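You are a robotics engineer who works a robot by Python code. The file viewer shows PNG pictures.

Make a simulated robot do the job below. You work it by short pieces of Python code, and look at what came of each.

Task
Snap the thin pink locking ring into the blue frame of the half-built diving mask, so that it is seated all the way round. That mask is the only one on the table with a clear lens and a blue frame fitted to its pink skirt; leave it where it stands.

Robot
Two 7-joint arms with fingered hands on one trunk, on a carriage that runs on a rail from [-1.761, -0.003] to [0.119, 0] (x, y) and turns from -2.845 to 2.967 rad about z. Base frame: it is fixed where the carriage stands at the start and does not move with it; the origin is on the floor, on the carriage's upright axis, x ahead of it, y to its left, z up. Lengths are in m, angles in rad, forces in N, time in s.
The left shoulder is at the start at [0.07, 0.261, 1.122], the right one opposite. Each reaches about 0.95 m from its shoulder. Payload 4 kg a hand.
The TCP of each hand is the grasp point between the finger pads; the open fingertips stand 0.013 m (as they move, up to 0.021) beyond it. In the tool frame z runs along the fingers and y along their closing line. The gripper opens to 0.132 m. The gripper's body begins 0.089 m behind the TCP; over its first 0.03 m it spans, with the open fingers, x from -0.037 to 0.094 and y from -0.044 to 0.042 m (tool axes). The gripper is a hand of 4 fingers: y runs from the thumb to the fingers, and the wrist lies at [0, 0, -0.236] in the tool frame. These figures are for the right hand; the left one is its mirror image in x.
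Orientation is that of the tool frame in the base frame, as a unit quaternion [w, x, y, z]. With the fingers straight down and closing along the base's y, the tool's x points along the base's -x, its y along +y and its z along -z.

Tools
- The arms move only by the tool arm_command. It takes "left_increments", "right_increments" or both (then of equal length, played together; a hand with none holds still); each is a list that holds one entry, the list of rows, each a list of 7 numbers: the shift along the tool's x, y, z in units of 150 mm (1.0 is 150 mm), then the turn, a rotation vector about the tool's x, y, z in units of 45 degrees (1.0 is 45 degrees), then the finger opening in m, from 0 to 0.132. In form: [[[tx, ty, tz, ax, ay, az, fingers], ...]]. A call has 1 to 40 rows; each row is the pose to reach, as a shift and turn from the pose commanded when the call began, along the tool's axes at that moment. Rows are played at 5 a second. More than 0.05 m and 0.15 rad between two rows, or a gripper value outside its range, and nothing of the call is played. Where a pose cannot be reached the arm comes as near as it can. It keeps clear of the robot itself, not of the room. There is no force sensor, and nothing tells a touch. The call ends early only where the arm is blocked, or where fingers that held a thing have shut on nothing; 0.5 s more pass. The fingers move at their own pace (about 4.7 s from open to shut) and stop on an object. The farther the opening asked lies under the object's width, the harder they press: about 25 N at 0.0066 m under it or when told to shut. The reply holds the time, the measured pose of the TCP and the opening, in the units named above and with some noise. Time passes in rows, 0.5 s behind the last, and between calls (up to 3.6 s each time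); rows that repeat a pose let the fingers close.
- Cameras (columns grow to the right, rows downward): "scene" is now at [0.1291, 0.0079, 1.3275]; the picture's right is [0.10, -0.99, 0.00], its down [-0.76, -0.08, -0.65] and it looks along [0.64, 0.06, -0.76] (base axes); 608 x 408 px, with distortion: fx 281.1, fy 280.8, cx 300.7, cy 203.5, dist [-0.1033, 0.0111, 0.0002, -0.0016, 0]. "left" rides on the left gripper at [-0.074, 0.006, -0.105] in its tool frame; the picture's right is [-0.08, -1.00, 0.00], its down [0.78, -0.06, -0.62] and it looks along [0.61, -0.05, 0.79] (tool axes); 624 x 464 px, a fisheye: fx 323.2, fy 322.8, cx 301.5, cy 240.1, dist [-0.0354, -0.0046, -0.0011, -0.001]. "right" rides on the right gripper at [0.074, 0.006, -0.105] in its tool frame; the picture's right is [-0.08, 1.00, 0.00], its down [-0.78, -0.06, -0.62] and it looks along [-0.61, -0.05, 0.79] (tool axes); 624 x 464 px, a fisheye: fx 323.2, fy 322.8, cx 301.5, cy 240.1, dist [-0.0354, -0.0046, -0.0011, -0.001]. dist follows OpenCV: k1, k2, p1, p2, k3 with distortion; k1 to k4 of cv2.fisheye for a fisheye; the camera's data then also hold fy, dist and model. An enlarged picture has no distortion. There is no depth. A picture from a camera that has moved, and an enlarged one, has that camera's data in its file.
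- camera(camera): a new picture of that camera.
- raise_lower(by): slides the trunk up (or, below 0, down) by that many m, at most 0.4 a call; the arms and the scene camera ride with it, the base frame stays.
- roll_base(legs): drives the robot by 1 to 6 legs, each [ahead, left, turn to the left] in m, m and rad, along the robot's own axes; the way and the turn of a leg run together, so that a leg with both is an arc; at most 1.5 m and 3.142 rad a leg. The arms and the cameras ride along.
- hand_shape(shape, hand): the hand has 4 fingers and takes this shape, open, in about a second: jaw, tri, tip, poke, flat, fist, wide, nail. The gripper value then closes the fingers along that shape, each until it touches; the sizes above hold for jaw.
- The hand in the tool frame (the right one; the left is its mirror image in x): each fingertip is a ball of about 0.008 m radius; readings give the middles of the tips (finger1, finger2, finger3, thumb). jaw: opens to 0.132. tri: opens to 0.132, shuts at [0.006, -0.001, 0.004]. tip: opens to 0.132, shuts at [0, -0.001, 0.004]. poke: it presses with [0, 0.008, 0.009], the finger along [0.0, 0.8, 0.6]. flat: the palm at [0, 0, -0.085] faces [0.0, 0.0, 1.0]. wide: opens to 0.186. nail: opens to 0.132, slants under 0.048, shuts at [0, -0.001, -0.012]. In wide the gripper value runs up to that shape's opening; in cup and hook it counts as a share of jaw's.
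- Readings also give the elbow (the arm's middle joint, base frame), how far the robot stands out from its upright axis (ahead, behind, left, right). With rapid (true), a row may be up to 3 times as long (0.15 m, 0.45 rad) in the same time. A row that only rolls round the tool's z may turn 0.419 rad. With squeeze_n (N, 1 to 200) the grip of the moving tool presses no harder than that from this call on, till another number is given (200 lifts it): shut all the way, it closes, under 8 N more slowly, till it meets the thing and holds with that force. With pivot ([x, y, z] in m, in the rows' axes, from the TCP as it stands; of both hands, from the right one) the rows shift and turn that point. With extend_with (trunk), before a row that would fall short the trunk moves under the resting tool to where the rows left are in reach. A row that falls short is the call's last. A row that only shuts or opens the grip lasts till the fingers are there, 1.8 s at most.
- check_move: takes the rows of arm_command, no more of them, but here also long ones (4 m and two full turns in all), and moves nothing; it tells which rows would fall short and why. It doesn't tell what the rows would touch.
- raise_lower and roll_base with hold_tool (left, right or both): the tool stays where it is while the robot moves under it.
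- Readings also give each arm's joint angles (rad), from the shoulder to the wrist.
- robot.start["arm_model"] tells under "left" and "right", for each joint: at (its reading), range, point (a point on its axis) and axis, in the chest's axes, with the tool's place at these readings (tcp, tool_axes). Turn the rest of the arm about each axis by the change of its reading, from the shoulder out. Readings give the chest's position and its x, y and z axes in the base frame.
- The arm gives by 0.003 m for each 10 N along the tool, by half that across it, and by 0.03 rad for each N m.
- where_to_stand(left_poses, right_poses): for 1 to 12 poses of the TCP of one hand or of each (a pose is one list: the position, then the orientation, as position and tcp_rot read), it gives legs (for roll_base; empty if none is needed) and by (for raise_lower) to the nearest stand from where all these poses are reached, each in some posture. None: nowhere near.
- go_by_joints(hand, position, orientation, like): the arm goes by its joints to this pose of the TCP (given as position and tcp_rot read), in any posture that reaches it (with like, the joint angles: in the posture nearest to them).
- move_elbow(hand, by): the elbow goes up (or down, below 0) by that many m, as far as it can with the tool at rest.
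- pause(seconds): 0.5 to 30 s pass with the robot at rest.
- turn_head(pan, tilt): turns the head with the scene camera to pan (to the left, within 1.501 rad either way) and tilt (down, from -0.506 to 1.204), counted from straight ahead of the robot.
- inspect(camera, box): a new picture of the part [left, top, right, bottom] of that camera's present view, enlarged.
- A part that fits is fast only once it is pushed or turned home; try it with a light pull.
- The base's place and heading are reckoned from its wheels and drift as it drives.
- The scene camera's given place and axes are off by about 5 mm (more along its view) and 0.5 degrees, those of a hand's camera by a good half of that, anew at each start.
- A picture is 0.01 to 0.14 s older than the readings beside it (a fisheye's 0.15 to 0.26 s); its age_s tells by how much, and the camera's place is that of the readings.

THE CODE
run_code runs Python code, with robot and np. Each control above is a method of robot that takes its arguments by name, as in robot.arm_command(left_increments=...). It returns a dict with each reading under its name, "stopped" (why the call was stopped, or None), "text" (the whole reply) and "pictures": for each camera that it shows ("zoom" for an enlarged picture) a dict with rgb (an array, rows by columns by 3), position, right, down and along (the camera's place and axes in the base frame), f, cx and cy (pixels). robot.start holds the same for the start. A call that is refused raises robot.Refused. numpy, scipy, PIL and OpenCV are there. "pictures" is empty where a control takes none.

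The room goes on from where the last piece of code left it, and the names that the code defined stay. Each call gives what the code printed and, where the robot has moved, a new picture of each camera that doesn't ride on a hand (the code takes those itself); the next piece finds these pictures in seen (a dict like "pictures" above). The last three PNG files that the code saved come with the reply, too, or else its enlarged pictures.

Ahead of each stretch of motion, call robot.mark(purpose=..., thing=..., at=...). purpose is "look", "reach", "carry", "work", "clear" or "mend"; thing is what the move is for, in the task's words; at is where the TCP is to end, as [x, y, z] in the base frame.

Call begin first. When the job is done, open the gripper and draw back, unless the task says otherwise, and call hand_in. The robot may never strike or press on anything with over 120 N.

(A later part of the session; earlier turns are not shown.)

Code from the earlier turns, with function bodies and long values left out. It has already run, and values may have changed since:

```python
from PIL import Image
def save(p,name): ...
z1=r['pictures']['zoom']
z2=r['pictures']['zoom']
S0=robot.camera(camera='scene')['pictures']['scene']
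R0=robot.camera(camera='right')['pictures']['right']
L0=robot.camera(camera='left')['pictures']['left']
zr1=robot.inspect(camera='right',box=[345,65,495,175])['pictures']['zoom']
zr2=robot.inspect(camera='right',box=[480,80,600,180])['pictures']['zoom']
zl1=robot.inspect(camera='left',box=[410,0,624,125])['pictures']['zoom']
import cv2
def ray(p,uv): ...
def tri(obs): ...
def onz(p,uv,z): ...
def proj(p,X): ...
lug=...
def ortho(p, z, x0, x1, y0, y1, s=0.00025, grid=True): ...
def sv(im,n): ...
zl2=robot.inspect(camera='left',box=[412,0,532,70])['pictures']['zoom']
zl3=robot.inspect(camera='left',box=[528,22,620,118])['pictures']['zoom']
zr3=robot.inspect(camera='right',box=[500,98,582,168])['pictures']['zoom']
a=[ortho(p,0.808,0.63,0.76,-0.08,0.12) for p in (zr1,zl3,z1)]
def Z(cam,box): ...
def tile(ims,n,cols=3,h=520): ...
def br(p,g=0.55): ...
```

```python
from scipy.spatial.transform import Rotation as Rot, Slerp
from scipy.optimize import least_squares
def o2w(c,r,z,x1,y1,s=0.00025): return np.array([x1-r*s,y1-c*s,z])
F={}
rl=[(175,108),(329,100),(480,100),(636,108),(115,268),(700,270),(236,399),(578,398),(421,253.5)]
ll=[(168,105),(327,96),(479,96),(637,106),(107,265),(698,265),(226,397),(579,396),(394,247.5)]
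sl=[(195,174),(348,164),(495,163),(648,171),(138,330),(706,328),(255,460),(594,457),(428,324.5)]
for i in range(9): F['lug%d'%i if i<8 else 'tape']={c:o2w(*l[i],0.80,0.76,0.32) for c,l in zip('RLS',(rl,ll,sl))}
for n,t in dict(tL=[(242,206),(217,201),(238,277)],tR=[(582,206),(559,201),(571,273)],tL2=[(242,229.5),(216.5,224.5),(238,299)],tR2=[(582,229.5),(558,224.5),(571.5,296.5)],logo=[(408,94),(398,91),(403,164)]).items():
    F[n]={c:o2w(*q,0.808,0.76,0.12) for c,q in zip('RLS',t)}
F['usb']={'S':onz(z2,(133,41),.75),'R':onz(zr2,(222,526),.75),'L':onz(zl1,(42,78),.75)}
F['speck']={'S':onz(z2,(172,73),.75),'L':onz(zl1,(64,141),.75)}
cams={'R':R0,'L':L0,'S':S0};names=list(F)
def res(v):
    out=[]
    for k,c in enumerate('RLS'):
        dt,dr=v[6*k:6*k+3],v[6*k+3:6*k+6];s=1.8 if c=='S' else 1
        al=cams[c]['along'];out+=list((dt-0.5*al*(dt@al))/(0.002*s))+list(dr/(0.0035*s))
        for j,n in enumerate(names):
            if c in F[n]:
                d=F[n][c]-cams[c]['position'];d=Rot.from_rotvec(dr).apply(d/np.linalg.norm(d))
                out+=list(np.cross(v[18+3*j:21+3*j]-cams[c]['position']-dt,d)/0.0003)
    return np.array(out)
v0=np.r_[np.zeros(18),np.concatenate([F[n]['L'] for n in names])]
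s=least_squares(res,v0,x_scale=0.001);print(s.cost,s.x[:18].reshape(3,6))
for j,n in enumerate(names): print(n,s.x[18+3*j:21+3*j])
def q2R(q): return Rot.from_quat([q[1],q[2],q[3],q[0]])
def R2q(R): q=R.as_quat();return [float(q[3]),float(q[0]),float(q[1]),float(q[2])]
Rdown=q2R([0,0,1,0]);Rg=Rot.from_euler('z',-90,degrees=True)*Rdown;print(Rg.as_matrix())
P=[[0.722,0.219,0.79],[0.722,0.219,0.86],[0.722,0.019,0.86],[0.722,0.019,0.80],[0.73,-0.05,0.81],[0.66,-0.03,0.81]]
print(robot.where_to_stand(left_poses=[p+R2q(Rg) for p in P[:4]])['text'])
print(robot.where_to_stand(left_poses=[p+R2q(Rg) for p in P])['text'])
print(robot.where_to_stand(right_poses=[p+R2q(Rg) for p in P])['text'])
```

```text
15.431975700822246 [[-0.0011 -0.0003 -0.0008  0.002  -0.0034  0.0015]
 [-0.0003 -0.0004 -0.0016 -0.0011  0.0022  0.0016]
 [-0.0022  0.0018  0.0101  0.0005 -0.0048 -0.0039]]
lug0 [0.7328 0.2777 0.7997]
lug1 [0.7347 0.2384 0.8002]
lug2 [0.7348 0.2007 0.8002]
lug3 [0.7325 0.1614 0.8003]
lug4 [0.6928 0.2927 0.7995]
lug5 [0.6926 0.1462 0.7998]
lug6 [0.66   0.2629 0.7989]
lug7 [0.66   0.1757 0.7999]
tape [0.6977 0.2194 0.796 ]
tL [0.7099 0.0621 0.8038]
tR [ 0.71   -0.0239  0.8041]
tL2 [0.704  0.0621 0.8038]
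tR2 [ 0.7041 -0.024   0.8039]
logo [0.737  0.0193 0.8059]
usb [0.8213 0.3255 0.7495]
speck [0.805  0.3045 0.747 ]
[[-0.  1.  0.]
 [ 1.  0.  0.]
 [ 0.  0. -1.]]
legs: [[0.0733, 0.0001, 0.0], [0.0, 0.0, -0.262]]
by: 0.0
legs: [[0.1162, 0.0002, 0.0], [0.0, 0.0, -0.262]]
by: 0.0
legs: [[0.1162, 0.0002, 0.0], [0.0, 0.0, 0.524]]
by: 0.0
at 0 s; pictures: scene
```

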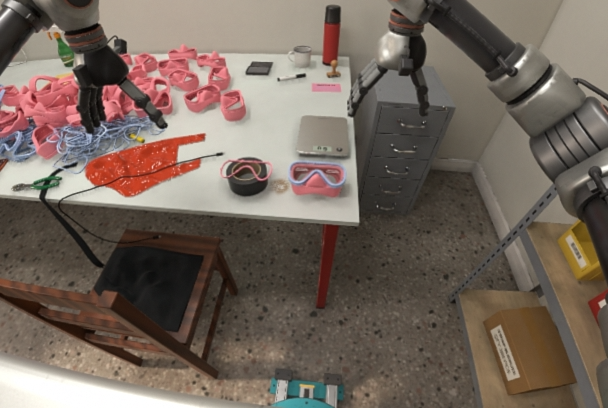

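```python
AM=robot.start['arm_model']
def fk(h,q,full=False):
    m=AM[h];R=Rot.identity();t=np.zeros(3);pts=[]
    for i in range(7):
        p=np.array(m['point'][i]);a=np.array(m['axis'][i]);a=a/np.linalg.norm(a)
        pts.append(R.apply(p)+t)
        Ri=Rot.from_rotvec(a*(q[i]-m['at'][i]));t=t+R.apply(p-Ri.apply(p));R=R*Ri
    out=(R.apply(m['tcp'])+t,R*Rot.from_matrix(np.array(m['tool_axes']).T))
    return out+(pts,) if full else out
def ik(h,p,R,chest,yaw=0,q0=None):
    m=AM[h];q0=np.array(m['at'] if q0 is None else q0);lo,hi=np.array(m['range']).T
    C=Rot.from_euler('z',yaw);pl=C.inv().apply(np.array(p)-chest);Rl=C.inv()*R
    def f(q):
        a,b=fk(h,q);return np.r_[(a-pl)*1000,(b*Rl.inv()).as_rotvec()*300,(q-q0)*0.3]
    s=least_squares(f,np.clip(q0,lo+1e-3,hi-1e-3),bounds=(lo,hi));return s.x,round(np.linalg.norm(s.fun[:6]),2)
for ch,yaw in (([0,0,1.122],0),([0.116,0,1.122],0),([0.116,0,1.122],-0.15)):
    print(ch,yaw)
    for p in P+[[0.72,0.22,0.92]]: print(p,*ik('left',p,Rg,ch,yaw))
cmd={'left':[np.array([0.5655,0.4037,1.0371]),Rdown,0.132],'right':[np.array([0.6596,-0.1172,1.0371]),Rdown,0.132]}
def rows_for(h,poses):
    p0,R0_,_=cmd[h]
    return [[float(x) for x in np.r_[R0_.inv().apply(np.array(p)-p0)/0.15,(R0_.inv()*R).as_rotvec()/(np.pi/4),g]] for p,R,g in poses]
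print(robot.check_move(left_increments=[rows_for('left',[(p,Rg,0.132) for p in [[0.72,0.22,0.92]]+P])])['text'])
```

```text
[0, 0, 1.122] 0
[0.722, 0.219, 0.79] [ 1.3463  0.3539 -1.3152  0.7153 -1.8411  1.5258 -2.8012] 0.0
[0.722, 0.219, 0.86] [ 1.4389  0.3743 -1.3003  0.7642 -1.8163  1.6336 -2.7762] 0.0
[0.722, 0.019, 0.86] [ 1.4876 -0.114  -1.2841  0.3314 -1.8776  1.5873 -2.7108] 0.0
[0.722, 0.019, 0.8] [ 1.4116 -0.1527 -1.2822  0.2402 -1.9111  1.4908 -2.758 ] 0.01
[0.73, -0.05, 0.81] [ 1.4874 -0.3284 -2.5656  0.0685 -0.6036  1.3919 -2.7736] 21.34
[0.66, -0.03, 0.81] [ 1.3767 -0.0422 -1.3522  0.7016 -1.8682  1.566  -2.4185] 0.0
[0.72, 0.22, 0.92] [ 1.5212  0.3794 -1.2851  0.7756 -1.7959  1.7232 -2.7694] 0.0
[0.116, 0, 1.122] 0
[0.722, 0.219, 0.79] [ 1.2732  0.6377 -1.345   1.3651 -1.8128  1.5656 -2.4408] 0.0
[0.722, 0.219, 0.86] [ 1.3623  0.6456 -1.2979  1.3975 -1.7609  1.6841 -2.4234] 0.0
[0.722, 0.019, 0.86] [ 1.4031  0.1964 -1.3424  1.1606 -1.8007  1.6813 -2.2091] 0.0
[0.722, 0.019, 0.8] [ 1.3248  0.1925 -1.3808  1.1338 -1.8492  1.5941 -2.2267] 0.0
[0.73, -0.05, 0.81] [ 1.3554 -0.0001 -1.3765  0.9225 -1.8592  1.592  -2.2432] 0.0
[0.66, -0.03, 0.81] [ 1.3207  0.1416 -1.3984  1.2971 -1.8463  1.6314 -2.0161] 0.0
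[0.72, 0.22, 0.92] [ 1.4411  0.6432 -1.2566  1.4028 -1.7156  1.7845 -2.414 ] 0.0
[0.116, 0, 1.122] -0.15
[0.722, 0.219, 0.79] [ 1.2286  0.8775 -1.3203  1.528  -1.7862  1.545  -2.3657] 0.0
[0.722, 0.219, 0.86] [ 1.3192  0.8868 -1.2661  1.56   -1.7308  1.6757 -2.3511] 0.0
[0.722, 0.019, 0.86] [ 1.3757  0.4243 -1.3184  1.3534 -1.7828  1.6967 -2.0985] 0.0
[0.722, 0.019, 0.8] [ 1.2988  0.4212 -1.3594  1.3284 -1.8348  1.6038 -2.1153] 0.0
[0.73, -0.05, 0.81] [ 1.3336  0.2378 -1.3623  1.1471 -1.843   1.6109 -2.1121] 0.0
[0.66, -0.03, 0.81] [ 1.2987  0.3497 -1.3748  1.4702 -1.8356  1.6422 -1.9059] 0.0
[0.72, 0.22, 0.92] [ 1.4     0.8833 -1.219   1.5647 -1.6829  1.788  -2.3416] 0.0
left hand would fall short: row 6, 7 (row 6: joint 4 at its end (1 is at the shoulder); short by 0.057 m and 0.0 rad; the last pose is in reach with the trunk moved by -0.15 m; with extend_with the robot looks for a place from which the rows are in reach)
left fingertips at the last pose, as now bent (base frame): [[0.734, -0.053, 0.805], [0.734, -0.03, 0.805], [0.734, -0.007, 0.805], [0.584, -0.03, 0.806]]
at 0 s; pictures: scene
```

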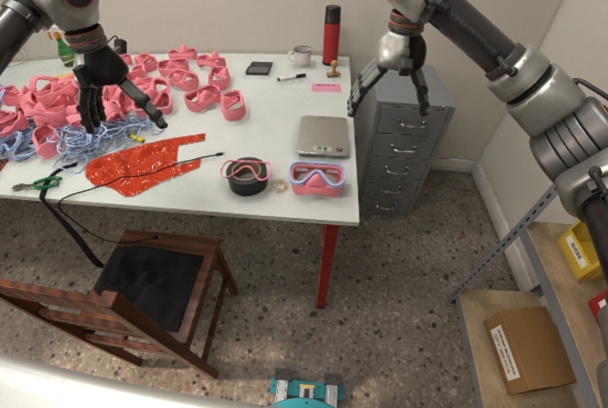

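```python
robot.mark(purpose='reach',thing='pink locking ring',at=[0.722,0.219,0.80])
r=robot.roll_base(legs=[[0.11,0,0]]);print(r['text']);rb=r
r=robot.hand_shape(shape='nail',hand='left');print(r['text'])
```

```text
time_s: 1.6
left_position: [0.6764, 0.403, 1.037]
left_tcp_rot: [0.0, 0.0, 1.0, 0.0]
left_opening: 0.1319
left_shape: jaw
left_fingertips: [[-0.0232, 0.0733, 0.0047], [-0.0007, 0.0745, 0.0054], [0.0228, 0.0741, 0.0049], [0.0001, -0.0765, 0.005]]
left_joint angles: [1.569, 0.974, -1.124, 1.398, -1.653, 2.011, -1.164]
left_elbow: [0.4123, 0.5537, 1.1334]
right_position: [0.7709, -0.1177, 1.0357]
right_tcp_rot: [-0.001, -0.001, 1.0, 0.0]
right_opening: 0.1318
right_shape: jaw
right_fingertips: [[0.0233, 0.0744, 0.0051], [-0.0004, 0.0741, 0.0046], [-0.023, 0.0734, 0.0042], [0.0006, -0.0748, 0.0031]]
right_joint angles: [1.571, 0.284, -1.124, 1.393, 1.485, -2.011, -0.482]
right_elbow: [0.5466, -0.3398, 1.1344]
trunk travel left (down, up): [-0.599, 0.341]
robot x, y, heading: [0.1097, 0.0016, 0.0]
stands out: [0.709, 2.081, 0.629, 0.42]
chest position: [0.1107, 0.0004, 1.1224]
chest axes: [[1.0, -0.0001, -0.001], [0.0001, 1.0, 0.0], [0.001, 0.0, 1.0]]
head pan, tilt: [0.099, 0.867]
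time_s: 2.5
left_position: [0.6748, 0.4029, 1.0362]
left_tcp_rot: [0.0, 0.0, 1.0, 0.0]
left_opening: 0.132
left_shape: nail
left_fingertips: [[-0.0229, 0.0998, -0.011], [-0.0007, 0.0745, 0.0054], [0.0233, 0.1001, -0.0108], [-0.0002, -0.0759, 0.003]]
left_joint angles: [1.571, 0.974, -1.124, 1.398, -1.653, 2.011, -1.164]
left_elbow: [0.4123, 0.5537, 1.1334]
right_position: [0.7695, -0.117, 1.0365]
right_tcp_rot: [0.0, -0.001, 1.0, 0.0]
right_opening: 0.1318
right_shape: jaw
right_fingertips: [[0.0233, 0.0744, 0.0051], [-0.0004, 0.0741, 0.0046], [-0.023, 0.0734, 0.0042], [0.0006, -0.0748, 0.0031]]
right_joint angles: [1.571, 0.284, -1.124, 1.393, 1.485, -2.011, -0.482]
right_elbow: [0.5466, -0.3398, 1.1344]
trunk travel left (down, up): [-0.599, 0.341]
robot x, y, heading: [0.1101, 0.0016, 0.0]
stands out: [0.708, 2.081, 0.629, 0.42]
chest position: [0.1104, -0.0007, 1.1219]
chest axes: [[1.0, -0.0001, 0.0], [0.0001, 1.0, 0.0], [0.0, 0.0, 1.0]]
head pan, tilt: [0.099, 0.867]
at 2 s; pictures: scene
```

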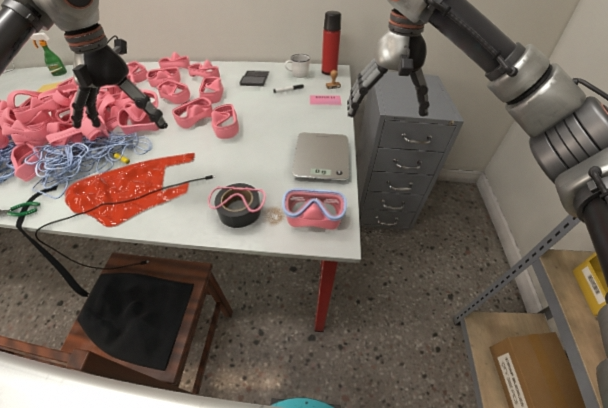

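```python
cmd['left'][0]=np.array([0.6757,0.4034,1.0369]);cmd['right'][0]=np.array([0.7701,-0.1172,1.0366])
LOG=[]
def seg(a,b,n,ease=True):
    t=np.arange(1,n+1)/n;s=0.5*t+0.5*(3*t**2-2*t**3) if ease else t
    sl=Slerp([0,1],Rot.concatenate([a[1],b[1]]))
    return [(np.array(a[0])*(1-u)+np.array(b[0])*u,sl(min(u,1)),a[2]*(1-w)+b[2]*w) for u,w in zip(s,t)]
def go(left=None,right=None,**kw):
    a={}
    if left: a['left_increments']=[rows_for('left',left)]
    if right: a['right_increments']=[rows_for('right',right)]
    r=robot.arm_command(**a,**kw)
    for h,ps in (('left',left),('right',right)):
        if ps:
            cmd[h]=[np.array(ps[-1][0],float),ps[-1][1],ps[-1][2]]
            e=np.array(r[h+'_position'])-cmd[h][0];er=(q2R(r[h+'_tcp_rot'])*cmd[h][1].inv()).as_rotvec()
            print(h,'t',r['time_s'],'pos',r[h+'_position'],'err mm',(1000*e).round(1),'rot err',er.round(3),'open',r[h+'_opening'],'tips',r[h+'_fingertips'],'chest z',r['chest position'][2])
            LOG.append((h,cmd[h][0].copy(),e,er))
    if r['stopped']: print('STOPPED',r['stopped'],r['text'])
    return r
Lp=seg(cmd['left'],([0.722,0.2195,0.845],Rg,0.038),17)
for tgt,yw in (([0.62,-0.21,0.90],60),([0.64,-0.22,0.90],65)):
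    Rr=Rot.from_euler('z',yw,degrees=True)*Rdown
    print(ik('right',tgt,Rr,[0.11,0,1.122]))
Rp=seg(cmd['right'],(tgt,Rr,0.132),17)
print(robot.check_move(left_increments=[rows_for('left',Lp)],right_increments=[rows_for('right',Rp)])['text'])
S1r=Z('scene',[200,175,276,229]);S1m=Z('scene',[278,180,354,234]);L1=robot.camera(camera='left')['pictures']['left'];R1=robot.camera(camera='right')['pictures']['right']
def Zat(cam,pts,pad=4,full=None):
    p=full or robot.camera(camera=cam)['pictures'][cam];uv=proj(p,np.array(pts));H,W=p['rgb'].shape[:2]
    b=[max(0,uv[:,0].min()-pad),max(0,uv[:,1].min()-pad),min(W,uv[:,0].max()+pad),min(H,uv[:,1].max()+pad)]
    return Z(cam,b)
def rect(x0,x1,y0,y1,z): return [[x,y,z] for x in (x0,x1) for y in (y0,y1)]
L1r=Zat('left',rect(.655,.74,.145,.295,.8));L1m=Zat('left',rect(.645,.745,-.065,.1,.805))
tile([S1r,S1m,L1r,L1m],'a.png',2,620);tile([L1,R1],'b.png',2,464)
```

```text
(array([ 1.2661,  0.7712, -1.1639,  2.1796,  1.4975, -1.8496, -1.2643]), np.float64(0.0))
(array([ 1.2764,  0.7694, -1.1695,  2.1115,  1.4856, -1.8427, -1.4172]), np.float64(0.0))
every row is in reach
left fingertips at the last pose, as now bent (base frame): [[0.822, 0.197, 0.855], [0.796, 0.22, 0.84], [0.822, 0.243, 0.855], [0.646, 0.22, 0.842]]
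right fingertips at the last pose, as now bent (base frame): [[0.562, -0.21, 0.895], [0.572, -0.189, 0.895], [0.582, -0.168, 0.895], [0.707, -0.252, 0.896]]
at 2 s; pictures: scene, a.png, b.png
```

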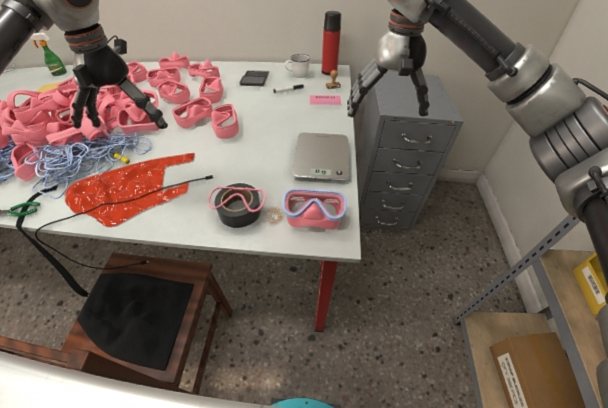

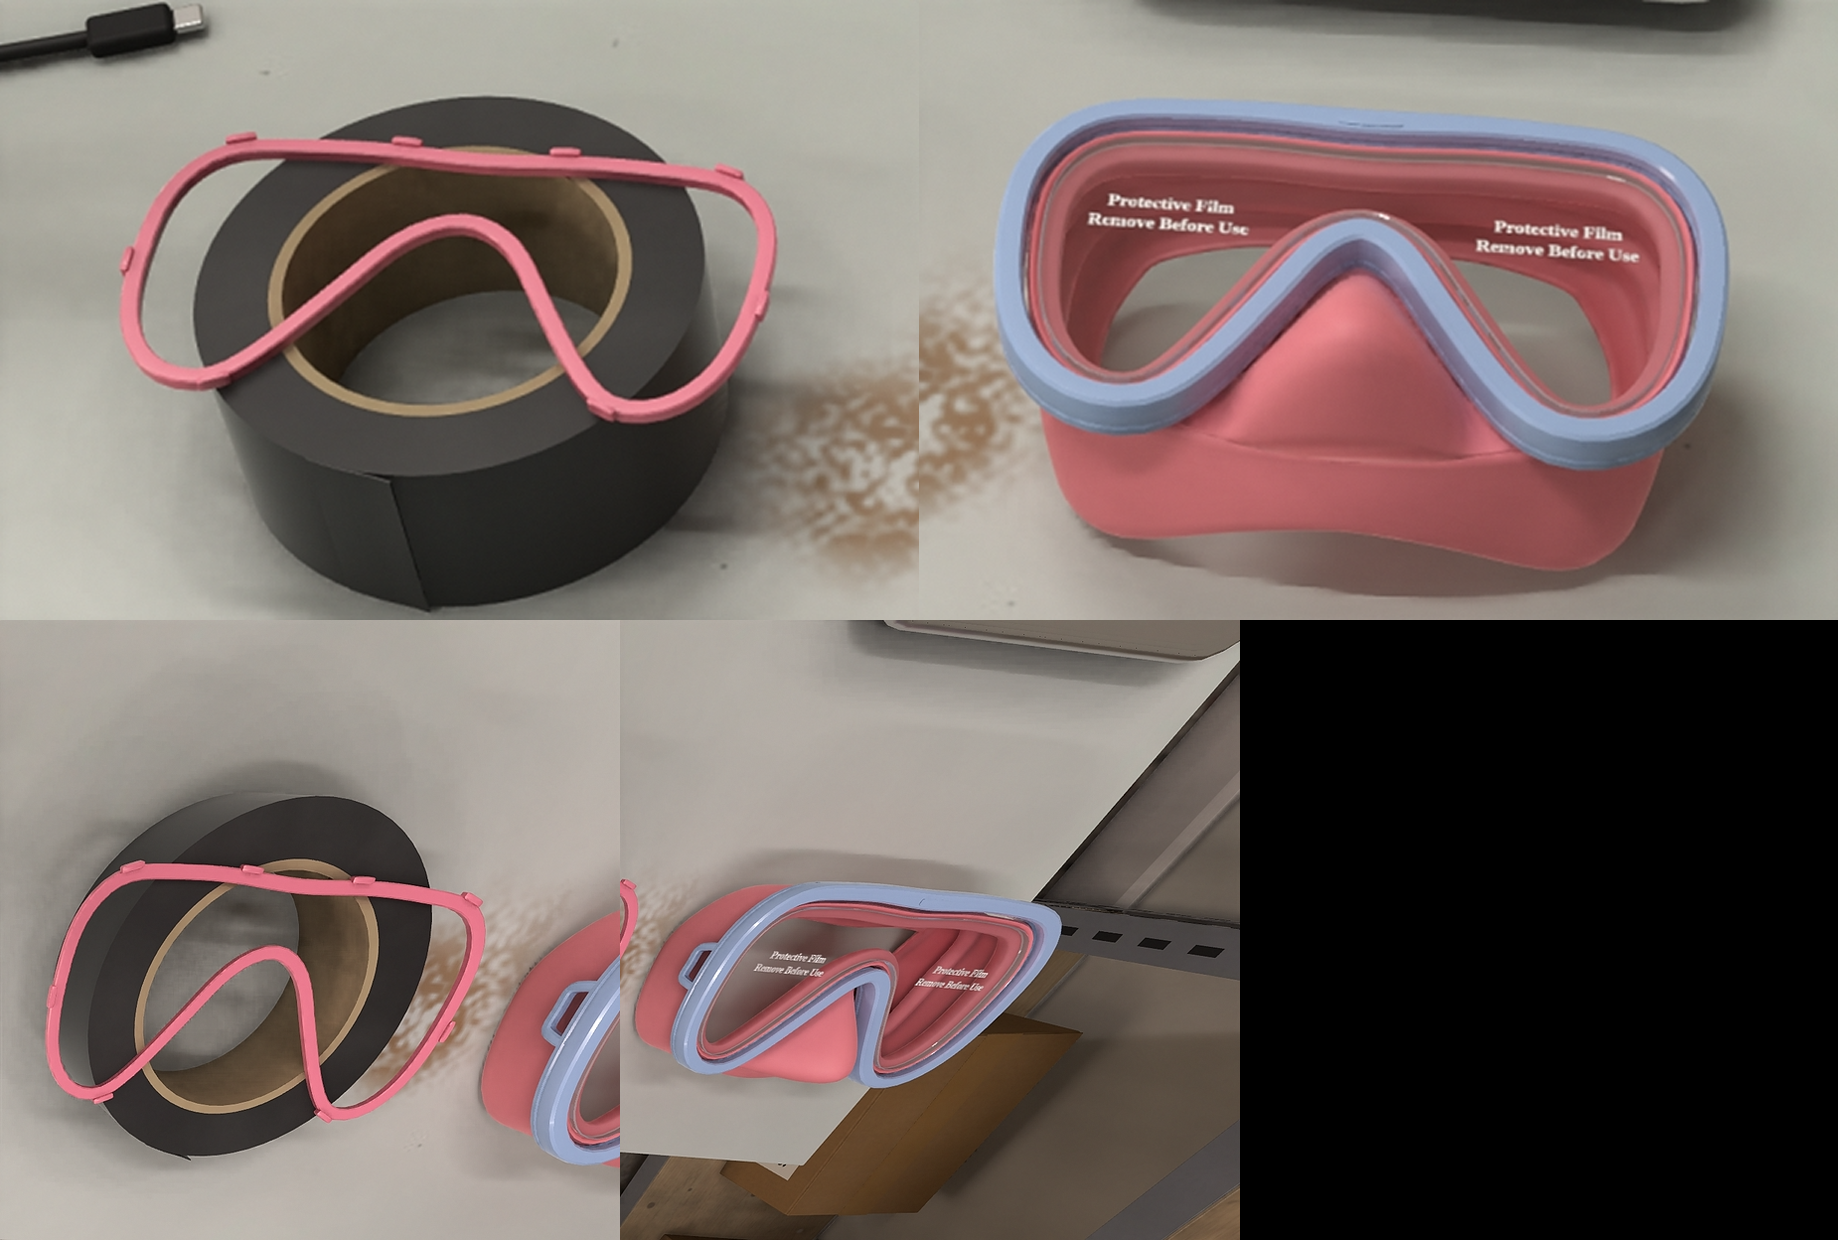

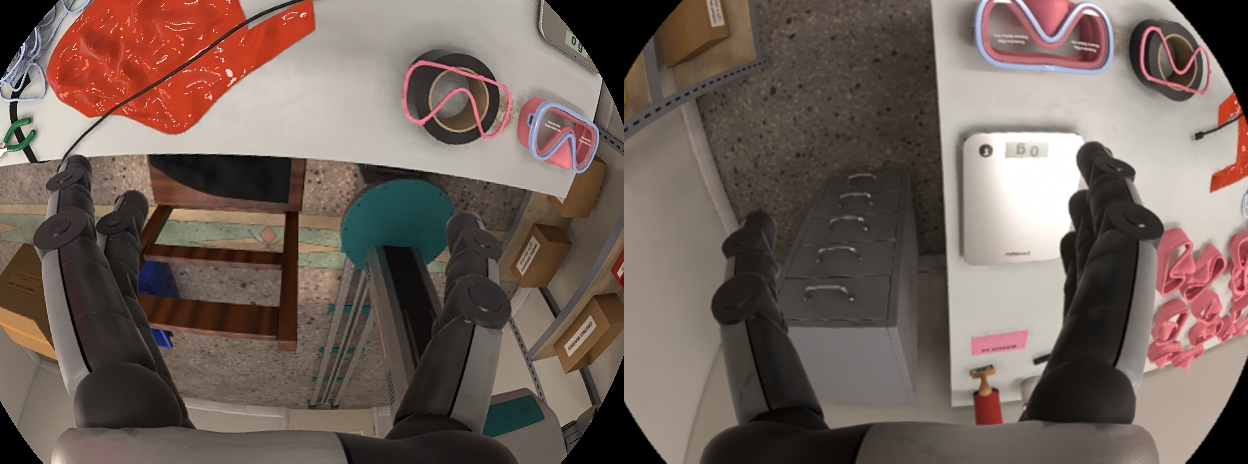

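```python
robot.mark(purpose='reach',thing='pink locking ring',at=[0.722,0.2195,0.835])
Lp=seg(cmd['left'],([0.722,0.2195,0.835],Rg,0.038),17)
r=go(Lp,Rp)
def C(c): return robot.camera(camera=c)['pictures'][c]
rr=robot.camera(camera='left');print(rr['text'])
L2=C('left');R2=C('right');S2=C('scene')
R2m=Zat('right',rect(.645,.745,-.065,.1,.805)+rect(.645,.745,-.065,.1,.75));R2r=Zat('right',rect(.655,.76,.145,.295,.8)+[[.72,.22,.88]])
S2r=Zat('scene',rect(.655,.76,.145,.295,.79)+[[.72,.22,.88]])
tile([L2,R2],'a.png',2,700);tile([R2m,br(R2r,.7),br(S2r,.7)],'b.png',3,620)
```

```text
left t 6.4 pos [0.7224, 0.2202, 0.8361] err mm [0.4 0.7 1.1] rot err [-0.003 -0.     0.003] open 0.0398 tips [[-0.023, 0.1035, -0.0125], [-0.0001, 0.0273, -0.0114], [0.0229, 0.1031, -0.0123], [-0.0001, -0.031, -0.013]] chest z 1.1217
right t 6.4 pos [0.6393, -0.2206, 0.9003] err mm [-0.7 -0.6  0.3] rot err [-0.003  0.001  0.002] open 0.1318 tips [[0.0233, 0.0744, 0.0051], [-0.0004, 0.0741, 0.0046], [-0.023, 0.0734, 0.0042], [0.0006, -0.0748, 0.0031]] chest z 1.1217
taken
at 6 s; pictures: scene, a.png
```

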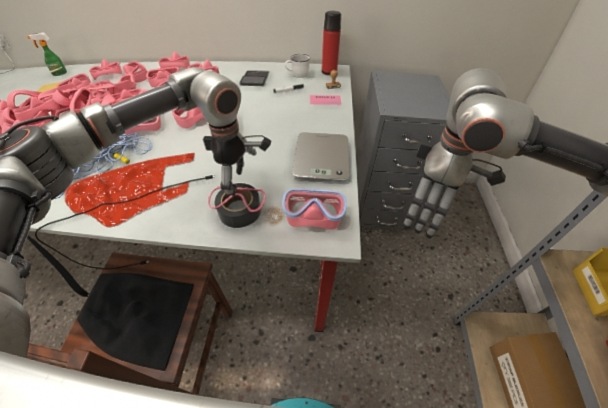

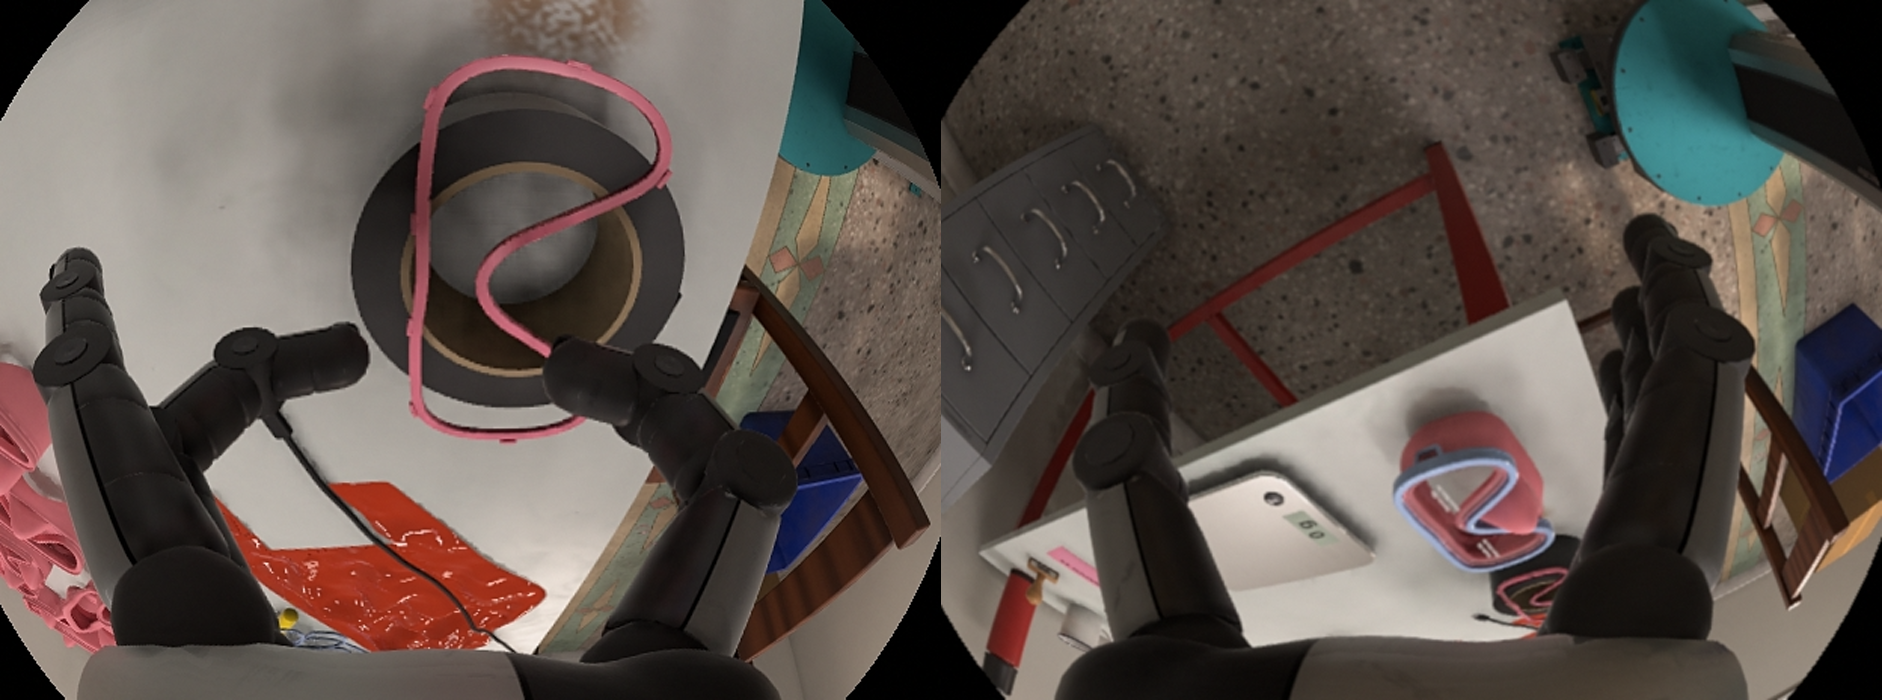

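```python
print(R2m['rgb'].shape,R2r['rgb'].shape,S2r['rgb'].shape)
for p in (L2,R2): print({k:v for k,v in p.items() if k!='rgb'})
L2t=Z('left',[140,170,460,290]);L2a=Z('left',[190,195,260,265]);L2b=Z('left',[350,210,420,280])
tile([br(L2a),br(L2b),br(R2r,.7),br(S2r,.7)],'d.png',2,560)
L2r=Zat('left',rect(.655,.74,.142,.297,.8))
sv(np.vstack([ortho(p,0.80,0.63,0.76,0.12,0.32) for p in (L2r,L1r,S1r)]),'e.png')
tile([R2m],'f.png',1,800)
```

```text
(624, 624, 3) (624, 624, 3) (410, 608, 3)
{'position': array([0.7276, 0.1462, 0.941 ]), 'right': array([-0.9969, -0.0784,  0.0002]), 'down': array([-0.0618,  0.7861,  0.615 ]), 'along': array([-0.0483,  0.6131, -0.7885]), 'f': 323.2, 'cx': 301.5, 'cy': 240.1, 'fy': 322.8, 'dist': array([-0.0354, -0.0046, -0.0011, -0.001 ]), 'model': 'fisheye', 'age_s': 0.17}
{'position': array([ 0.6046, -0.2841,  1.0045]), 'right': array([-0.8718,  0.4897,  0.0001]), 'down': array([0.386 , 0.6869, 0.6158]), 'along': array([ 0.3015,  0.5369, -0.7879]), 'f': 323.2, 'cx': 301.5, 'cy': 240.1, 'fy': 322.8, 'dist': array([-0.0354, -0.0046, -0.0011, -0.001 ]), 'model': 'fisheye', 'age_s': 0.201}
at 6 s; pictures: d.png, e.png, f.png
```

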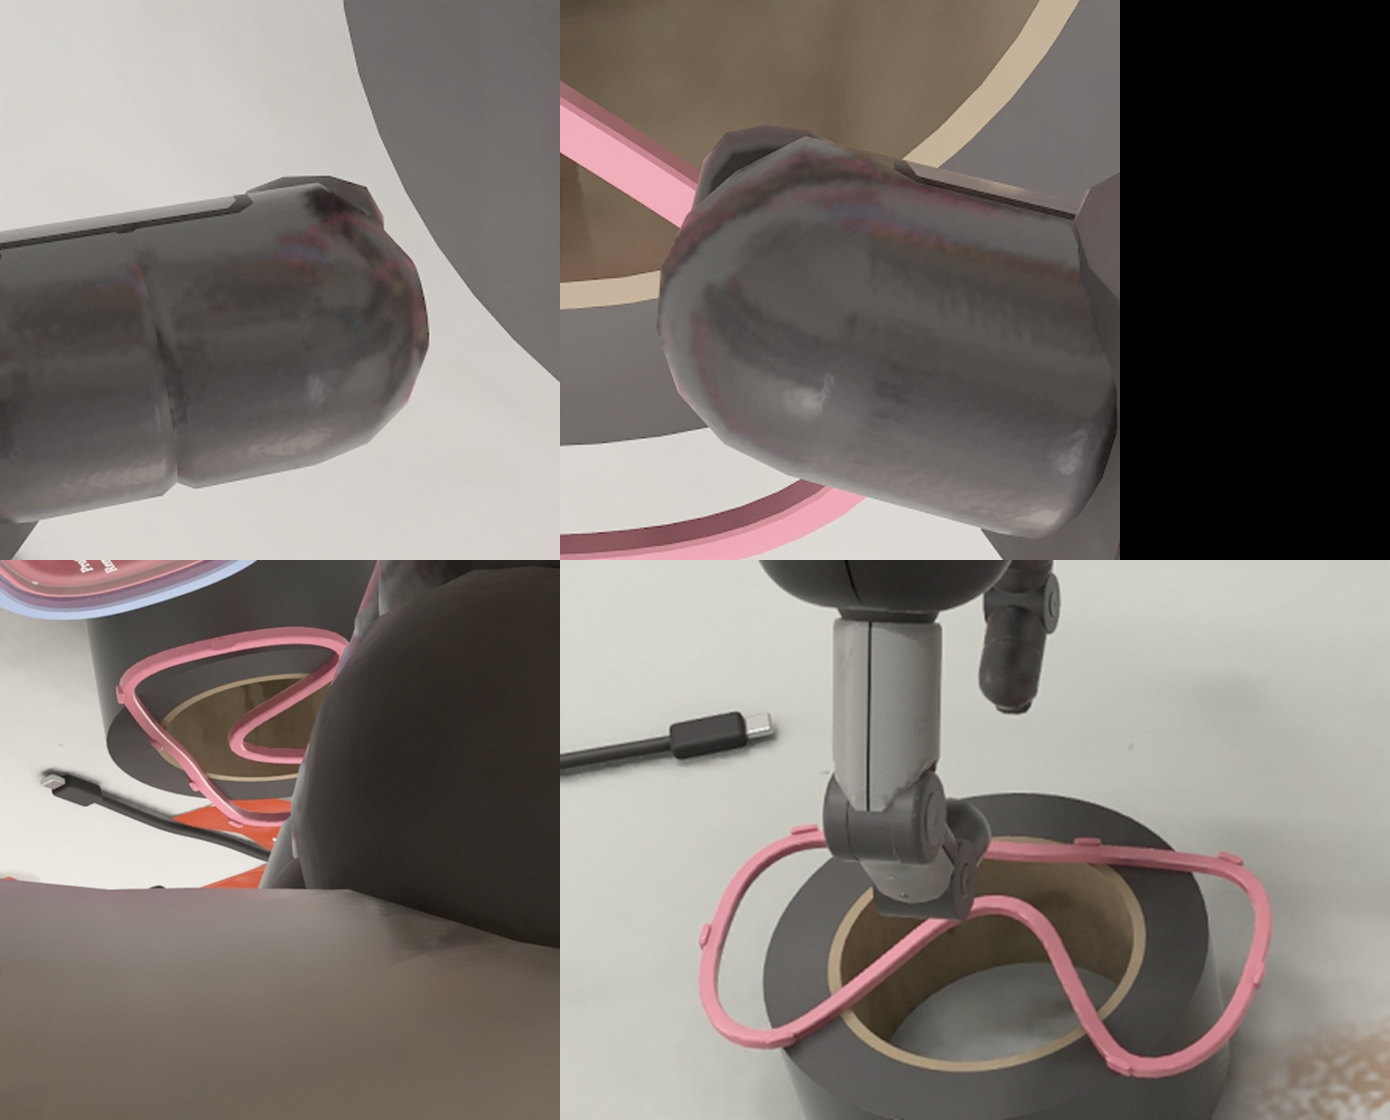

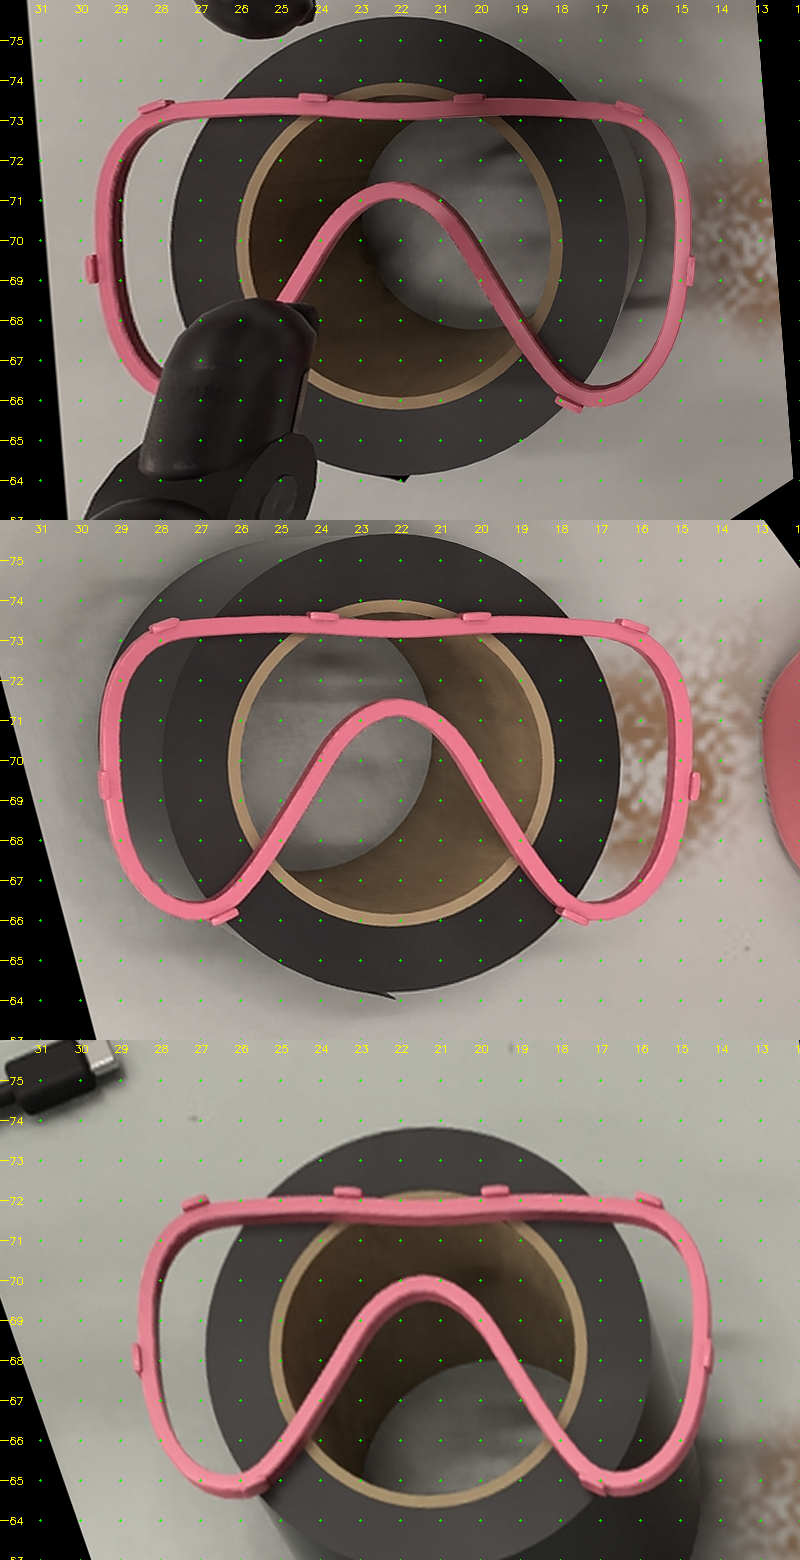

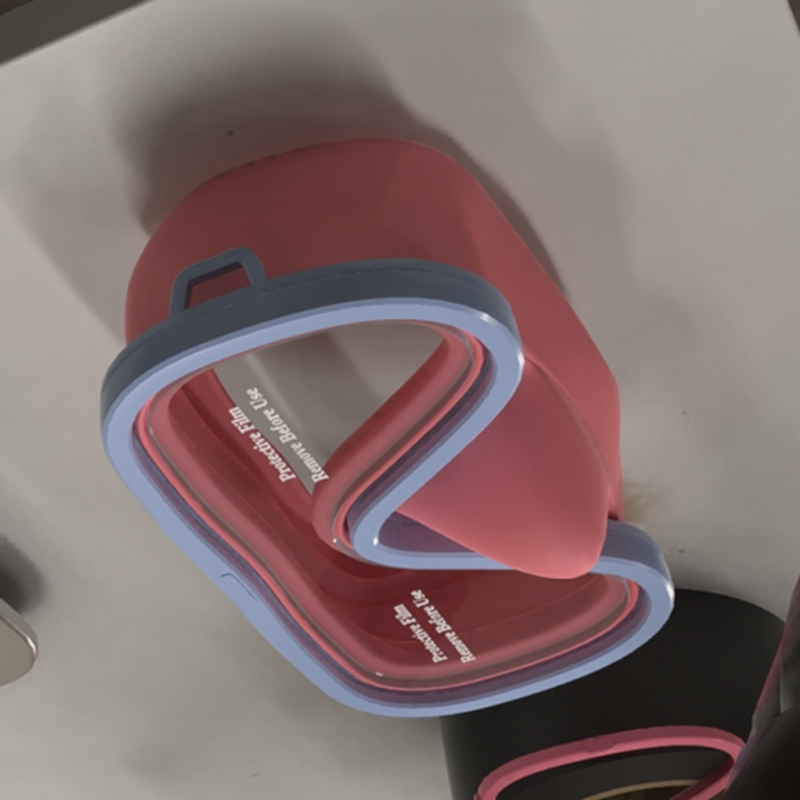

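```python
sv(np.vstack([ortho(p,0.808,0.63,0.76,-0.08,0.12) for p in (R2m,L1m,S1m)]),'g.png')
sv(ortho(R2r,0.80,0.63,0.76,0.12,0.32),'h.png')
def side(p,y,x0,x1,z0,z1,s=0.00015):
    xs=np.arange(x0,x1,s);zs=np.arange(z1,z0,-s);Zz,X=np.meshgrid(zs,xs,indexing='ij')
    uv=proj(p,np.stack([X,np.full_like(X,y),Zz],-1)).astype(np.float32)
    im=cv2.remap(br(p,.7),uv[...,0],uv[...,1],cv2.INTER_CUBIC)
    for z in np.arange(np.ceil(z0*100),z1*100):
        r=int(round((z1-z/100)/s));cv2.putText(im,'%d'%z,(2,r+4),0,0.35,(255,255,0))
        for x in np.arange(np.ceil(x0*100),x1*100):
            c=int(round((x/100-x0)/s));cv2.circle(im,(c,r),1,(0,255,0),-1);cv2.putText(im,'%d'%x,(c-6,12),0,0.35,(255,255,0))
    return im
sv(np.vstack([side(L2,0.2202,0.64,0.80,0.82,0.89),side(R2m,0.02,0.64,0.80,0.78,0.84),side(L1m,0.02,0.64,0.80,0.78,0.84)]),'i.png')
```

```text
at 6 s; pictures: g.png, h.png, i.png
```

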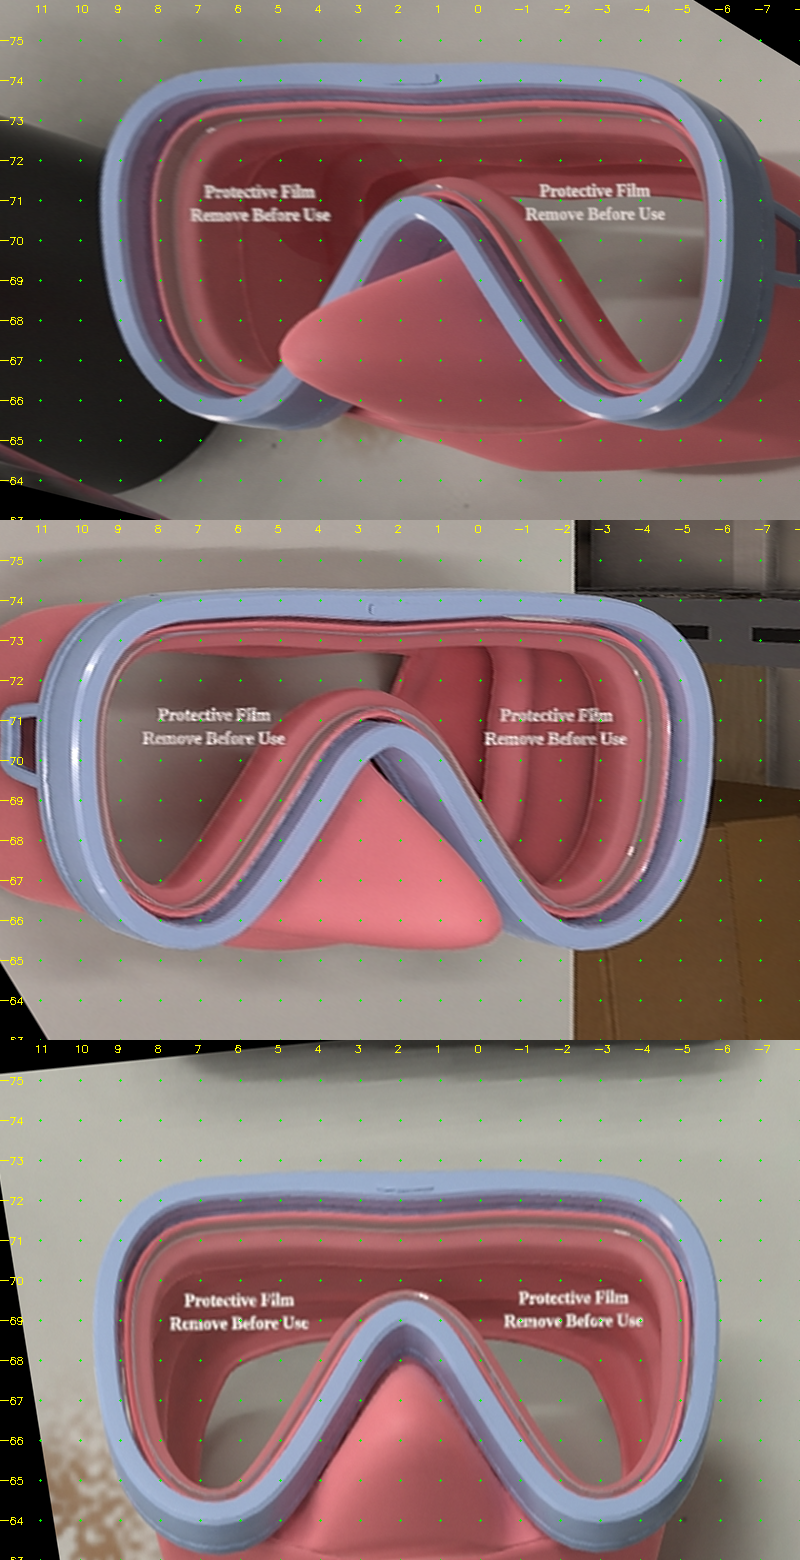

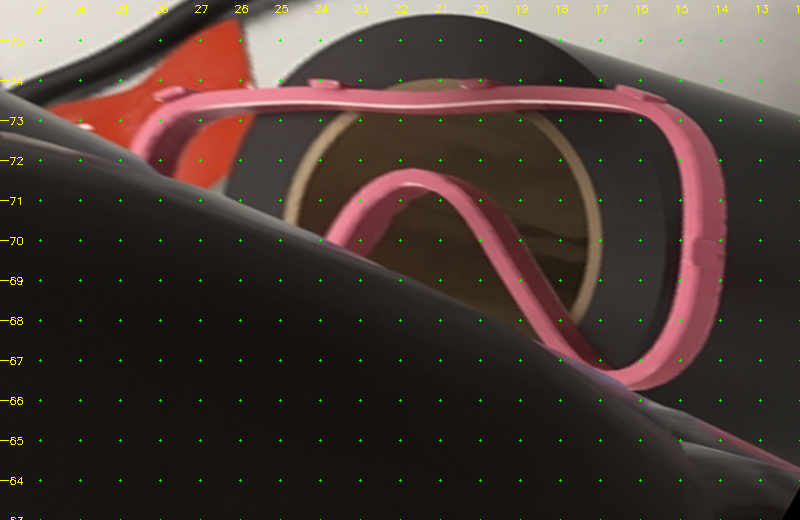

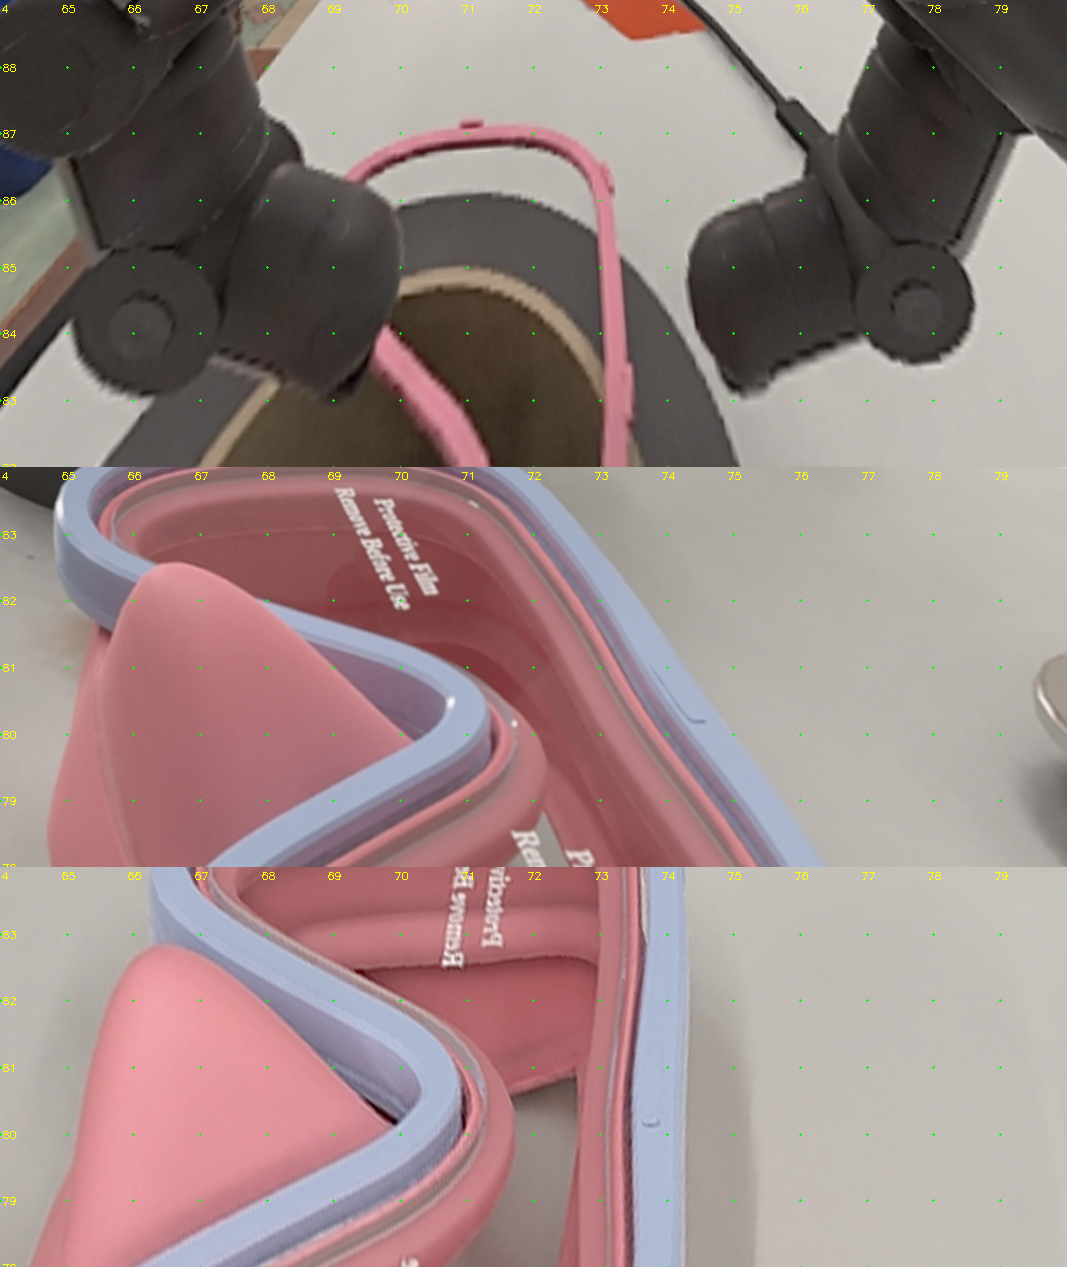

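```python
OB=[]  # (name, cam, stand, camera dict, point on ray)
for n,d in F.items():
    for c,X in d.items(): OB.append((n,c,0,cams[c],X))
def add(c,st,p,z,y1,d,x1=0.76,s=0.00025):
    for n,q in d.items(): OB.append((n,c,st,p,o2w(*q,z,x1,y1,s)))
lg=lambda l:{('lug%d'%i if i<8 else 'tape'):q for i,q in enumerate(l) if q}
add('L',2,L2r,.8,.32,lg([(156,106),(314,97),(469,98),(630,108),(91,269),(690,270),None,(569,404),(400,246)]))
add('L',1,L1r,.8,.32,lg([(164,106),(324,96),(476,97),(632,106),(104,265),(695,265),(224,397),(572,397),(391.5,243.5)]))
add('S',1,S1r,.8,.32,lg([(195,161),(348,152),(495,150),(649,158),(137,317),(708,315),(255,447),(594,444),(429,309)]))
add('R',2,R2r,.8,.32,lg([(171,93),(324,84),(477,84),(636,93),None,(700,254)]))
add('R',2,R2m,.808,.12,dict(tL=(260,191),tL2=(260.5,215),tR=(594.5,190.5),tR2=(595,214)))
add('L',1,L1m,.808,.12,dict(tL=(214,195),tL2=(214,219),tR=(556,195.5),tR2=(555.5,219)))
add('S',1,S1m,.808,.12,dict(tL=(239,260),tL2=(239,283.5),tR=(573,257.5),tR2=(573,280.5),logo=(405,149)))
def Mx(p): return np.array([p['right'],p['down'],p['along']]).T
def bundle():
    global MT,PE,PTS
    names=sorted({o[0] for o in OB});views=sorted({(o[1],o[2]) for o in OB});nv=len(views)
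    def res(v):
        mt=v[:18].reshape(3,6);pe=v[18:18+6*nv].reshape(nv,6);od=v[18+6*nv:21+6*nv];X=v[21+6*nv:].reshape(-1,3)
        out=[(mt/np.array([[.002,.002,.004,.0035,.0035,.0035]]*2+[[.004,.004,.008,.006,.006,.006]])).ravel(),(pe/np.array([.0006]*3+[.001]*3)).ravel(),od/[.002,.001,.002]]
        for n,c,st,p,Y in OB:
            m=mt['RLS'.index(c)];e=pe[views.index((c,st))];M=Mx(p)
            o=p['position']+M@m[:3]+e[:3];d=Y-p['position'];d=d/np.linalg.norm(d);d=d+np.cross(M@m[3:]+e[3:],d)
            if st==0: w=np.array([0,0,od[2]]);o=o+np.cross(w,o)+[od[0],od[1],0];d=d+np.cross(w,d)
            out.append(np.cross(X[names.index(n)]-o,d)/0.00025)
        return np.concatenate(out)
    v0=np.r_[np.zeros(21+6*nv),np.concatenate([[o[4] for o in OB if o[0]==n][0] for n in names])]
    s=least_squares(res,v0,x_scale=0.001);v=s.x
    MT=dict(zip('RLS',v[:18].reshape(3,6)));PE=dict(zip(views,v[18:18+6*nv].reshape(nv,6)));PTS=dict(zip(names,v[21+6*nv:].reshape(-1,3)))
    sd=np.sqrt(np.diag(np.linalg.inv(s.jac.T@s.jac)))
    print('cost',s.cost,len(OB),'odo',v[18+6*nv:21+6*nv],'sd pt',sd[-3:],'sd L mount',sd[6:12])
    for d in (MT,PE,PTS):
        for k,x in d.items(): print(k,x)
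bundle()
def cor(p,c,st=None):
    m=MT[c];e=PE.get((c,st),np.zeros(6));M=Mx(p);q=dict(p);Rr=Rot.from_rotvec(M@m[3:]+e[3:])
    q['position']=p['position']+M@m[:3]+e[:3]
    for k in ('right','down','along'): q[k]=Rr.apply(p[k])
    return q
L2e=Zat('left',rect(.655,.74,.142,.21,.8))
sv(ortho(cor(L2e,'L',2),PTS['lug3'][2]-0.0006,0.645,0.755,0.135,0.225,0.000125),'j.png')
```

```text
cost 39.97901200416641 91 odo [ 0.0005 -0.0002  0.0003] sd pt [0.0009 0.0008 0.0021] sd L mount [0.0008 0.0013 0.0017 0.0021 0.0018 0.002 ]
R [ 0.0016 -0.0003  0.0013 -0.0019  0.0051 -0.0003]
L [-0.0003 -0.0008  0.0028 -0.0005  0.003  -0.0037]
S [-0.0025 -0.0069 -0.007   0.0035  0.0002  0.0025]
('L', 0) [ 0.0002  0.0001  0.0001 -0.0002  0.      0.    ]
('L', 1) [-0.0001 -0.0003  0.0001 -0.0002  0.     -0.0002]
('L', 2) [ 0.0002  0.0001 -0.0002 -0.     -0.0003  0.0006]
('R', 0) [-0.0001 -0.0002 -0.0001  0.0001 -0.0002  0.0007]
('R', 2) [-0.0003  0.0002  0.      0.0001  0.0002 -0.0005]
('S', 0) [-0.0001  0.      0.0002  0.0001 -0.     -0.0002]
('S', 1) [ 0.0002  0.     -0.0001 -0.     -0.0001  0.0002]
logo [0.7384 0.0217 0.8057]
lug0 [0.7331 0.2797 0.8003]
lug1 [0.7353 0.2405 0.8007]
lug2 [0.7355 0.2028 0.8006]
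lug3 [0.7334 0.1636 0.8004]
lug4 [0.6933 0.2945 0.8003]
lug5 [0.6937 0.1484 0.8   ]
lug6 [0.6606 0.2646 0.7996]
lug7 [0.661  0.1779 0.8001]
speck [0.8051 0.3065 0.7477]
tL [0.7112 0.0645 0.8038]
tL2 [0.7053 0.0645 0.8038]
tR [ 0.7115 -0.0214  0.8039]
tR2 [ 0.7056 -0.0215  0.8037]
tape [0.6984 0.2214 0.7965]
usb [0.8213 0.3275 0.7503]
at 6 s; pictures: j.png
```

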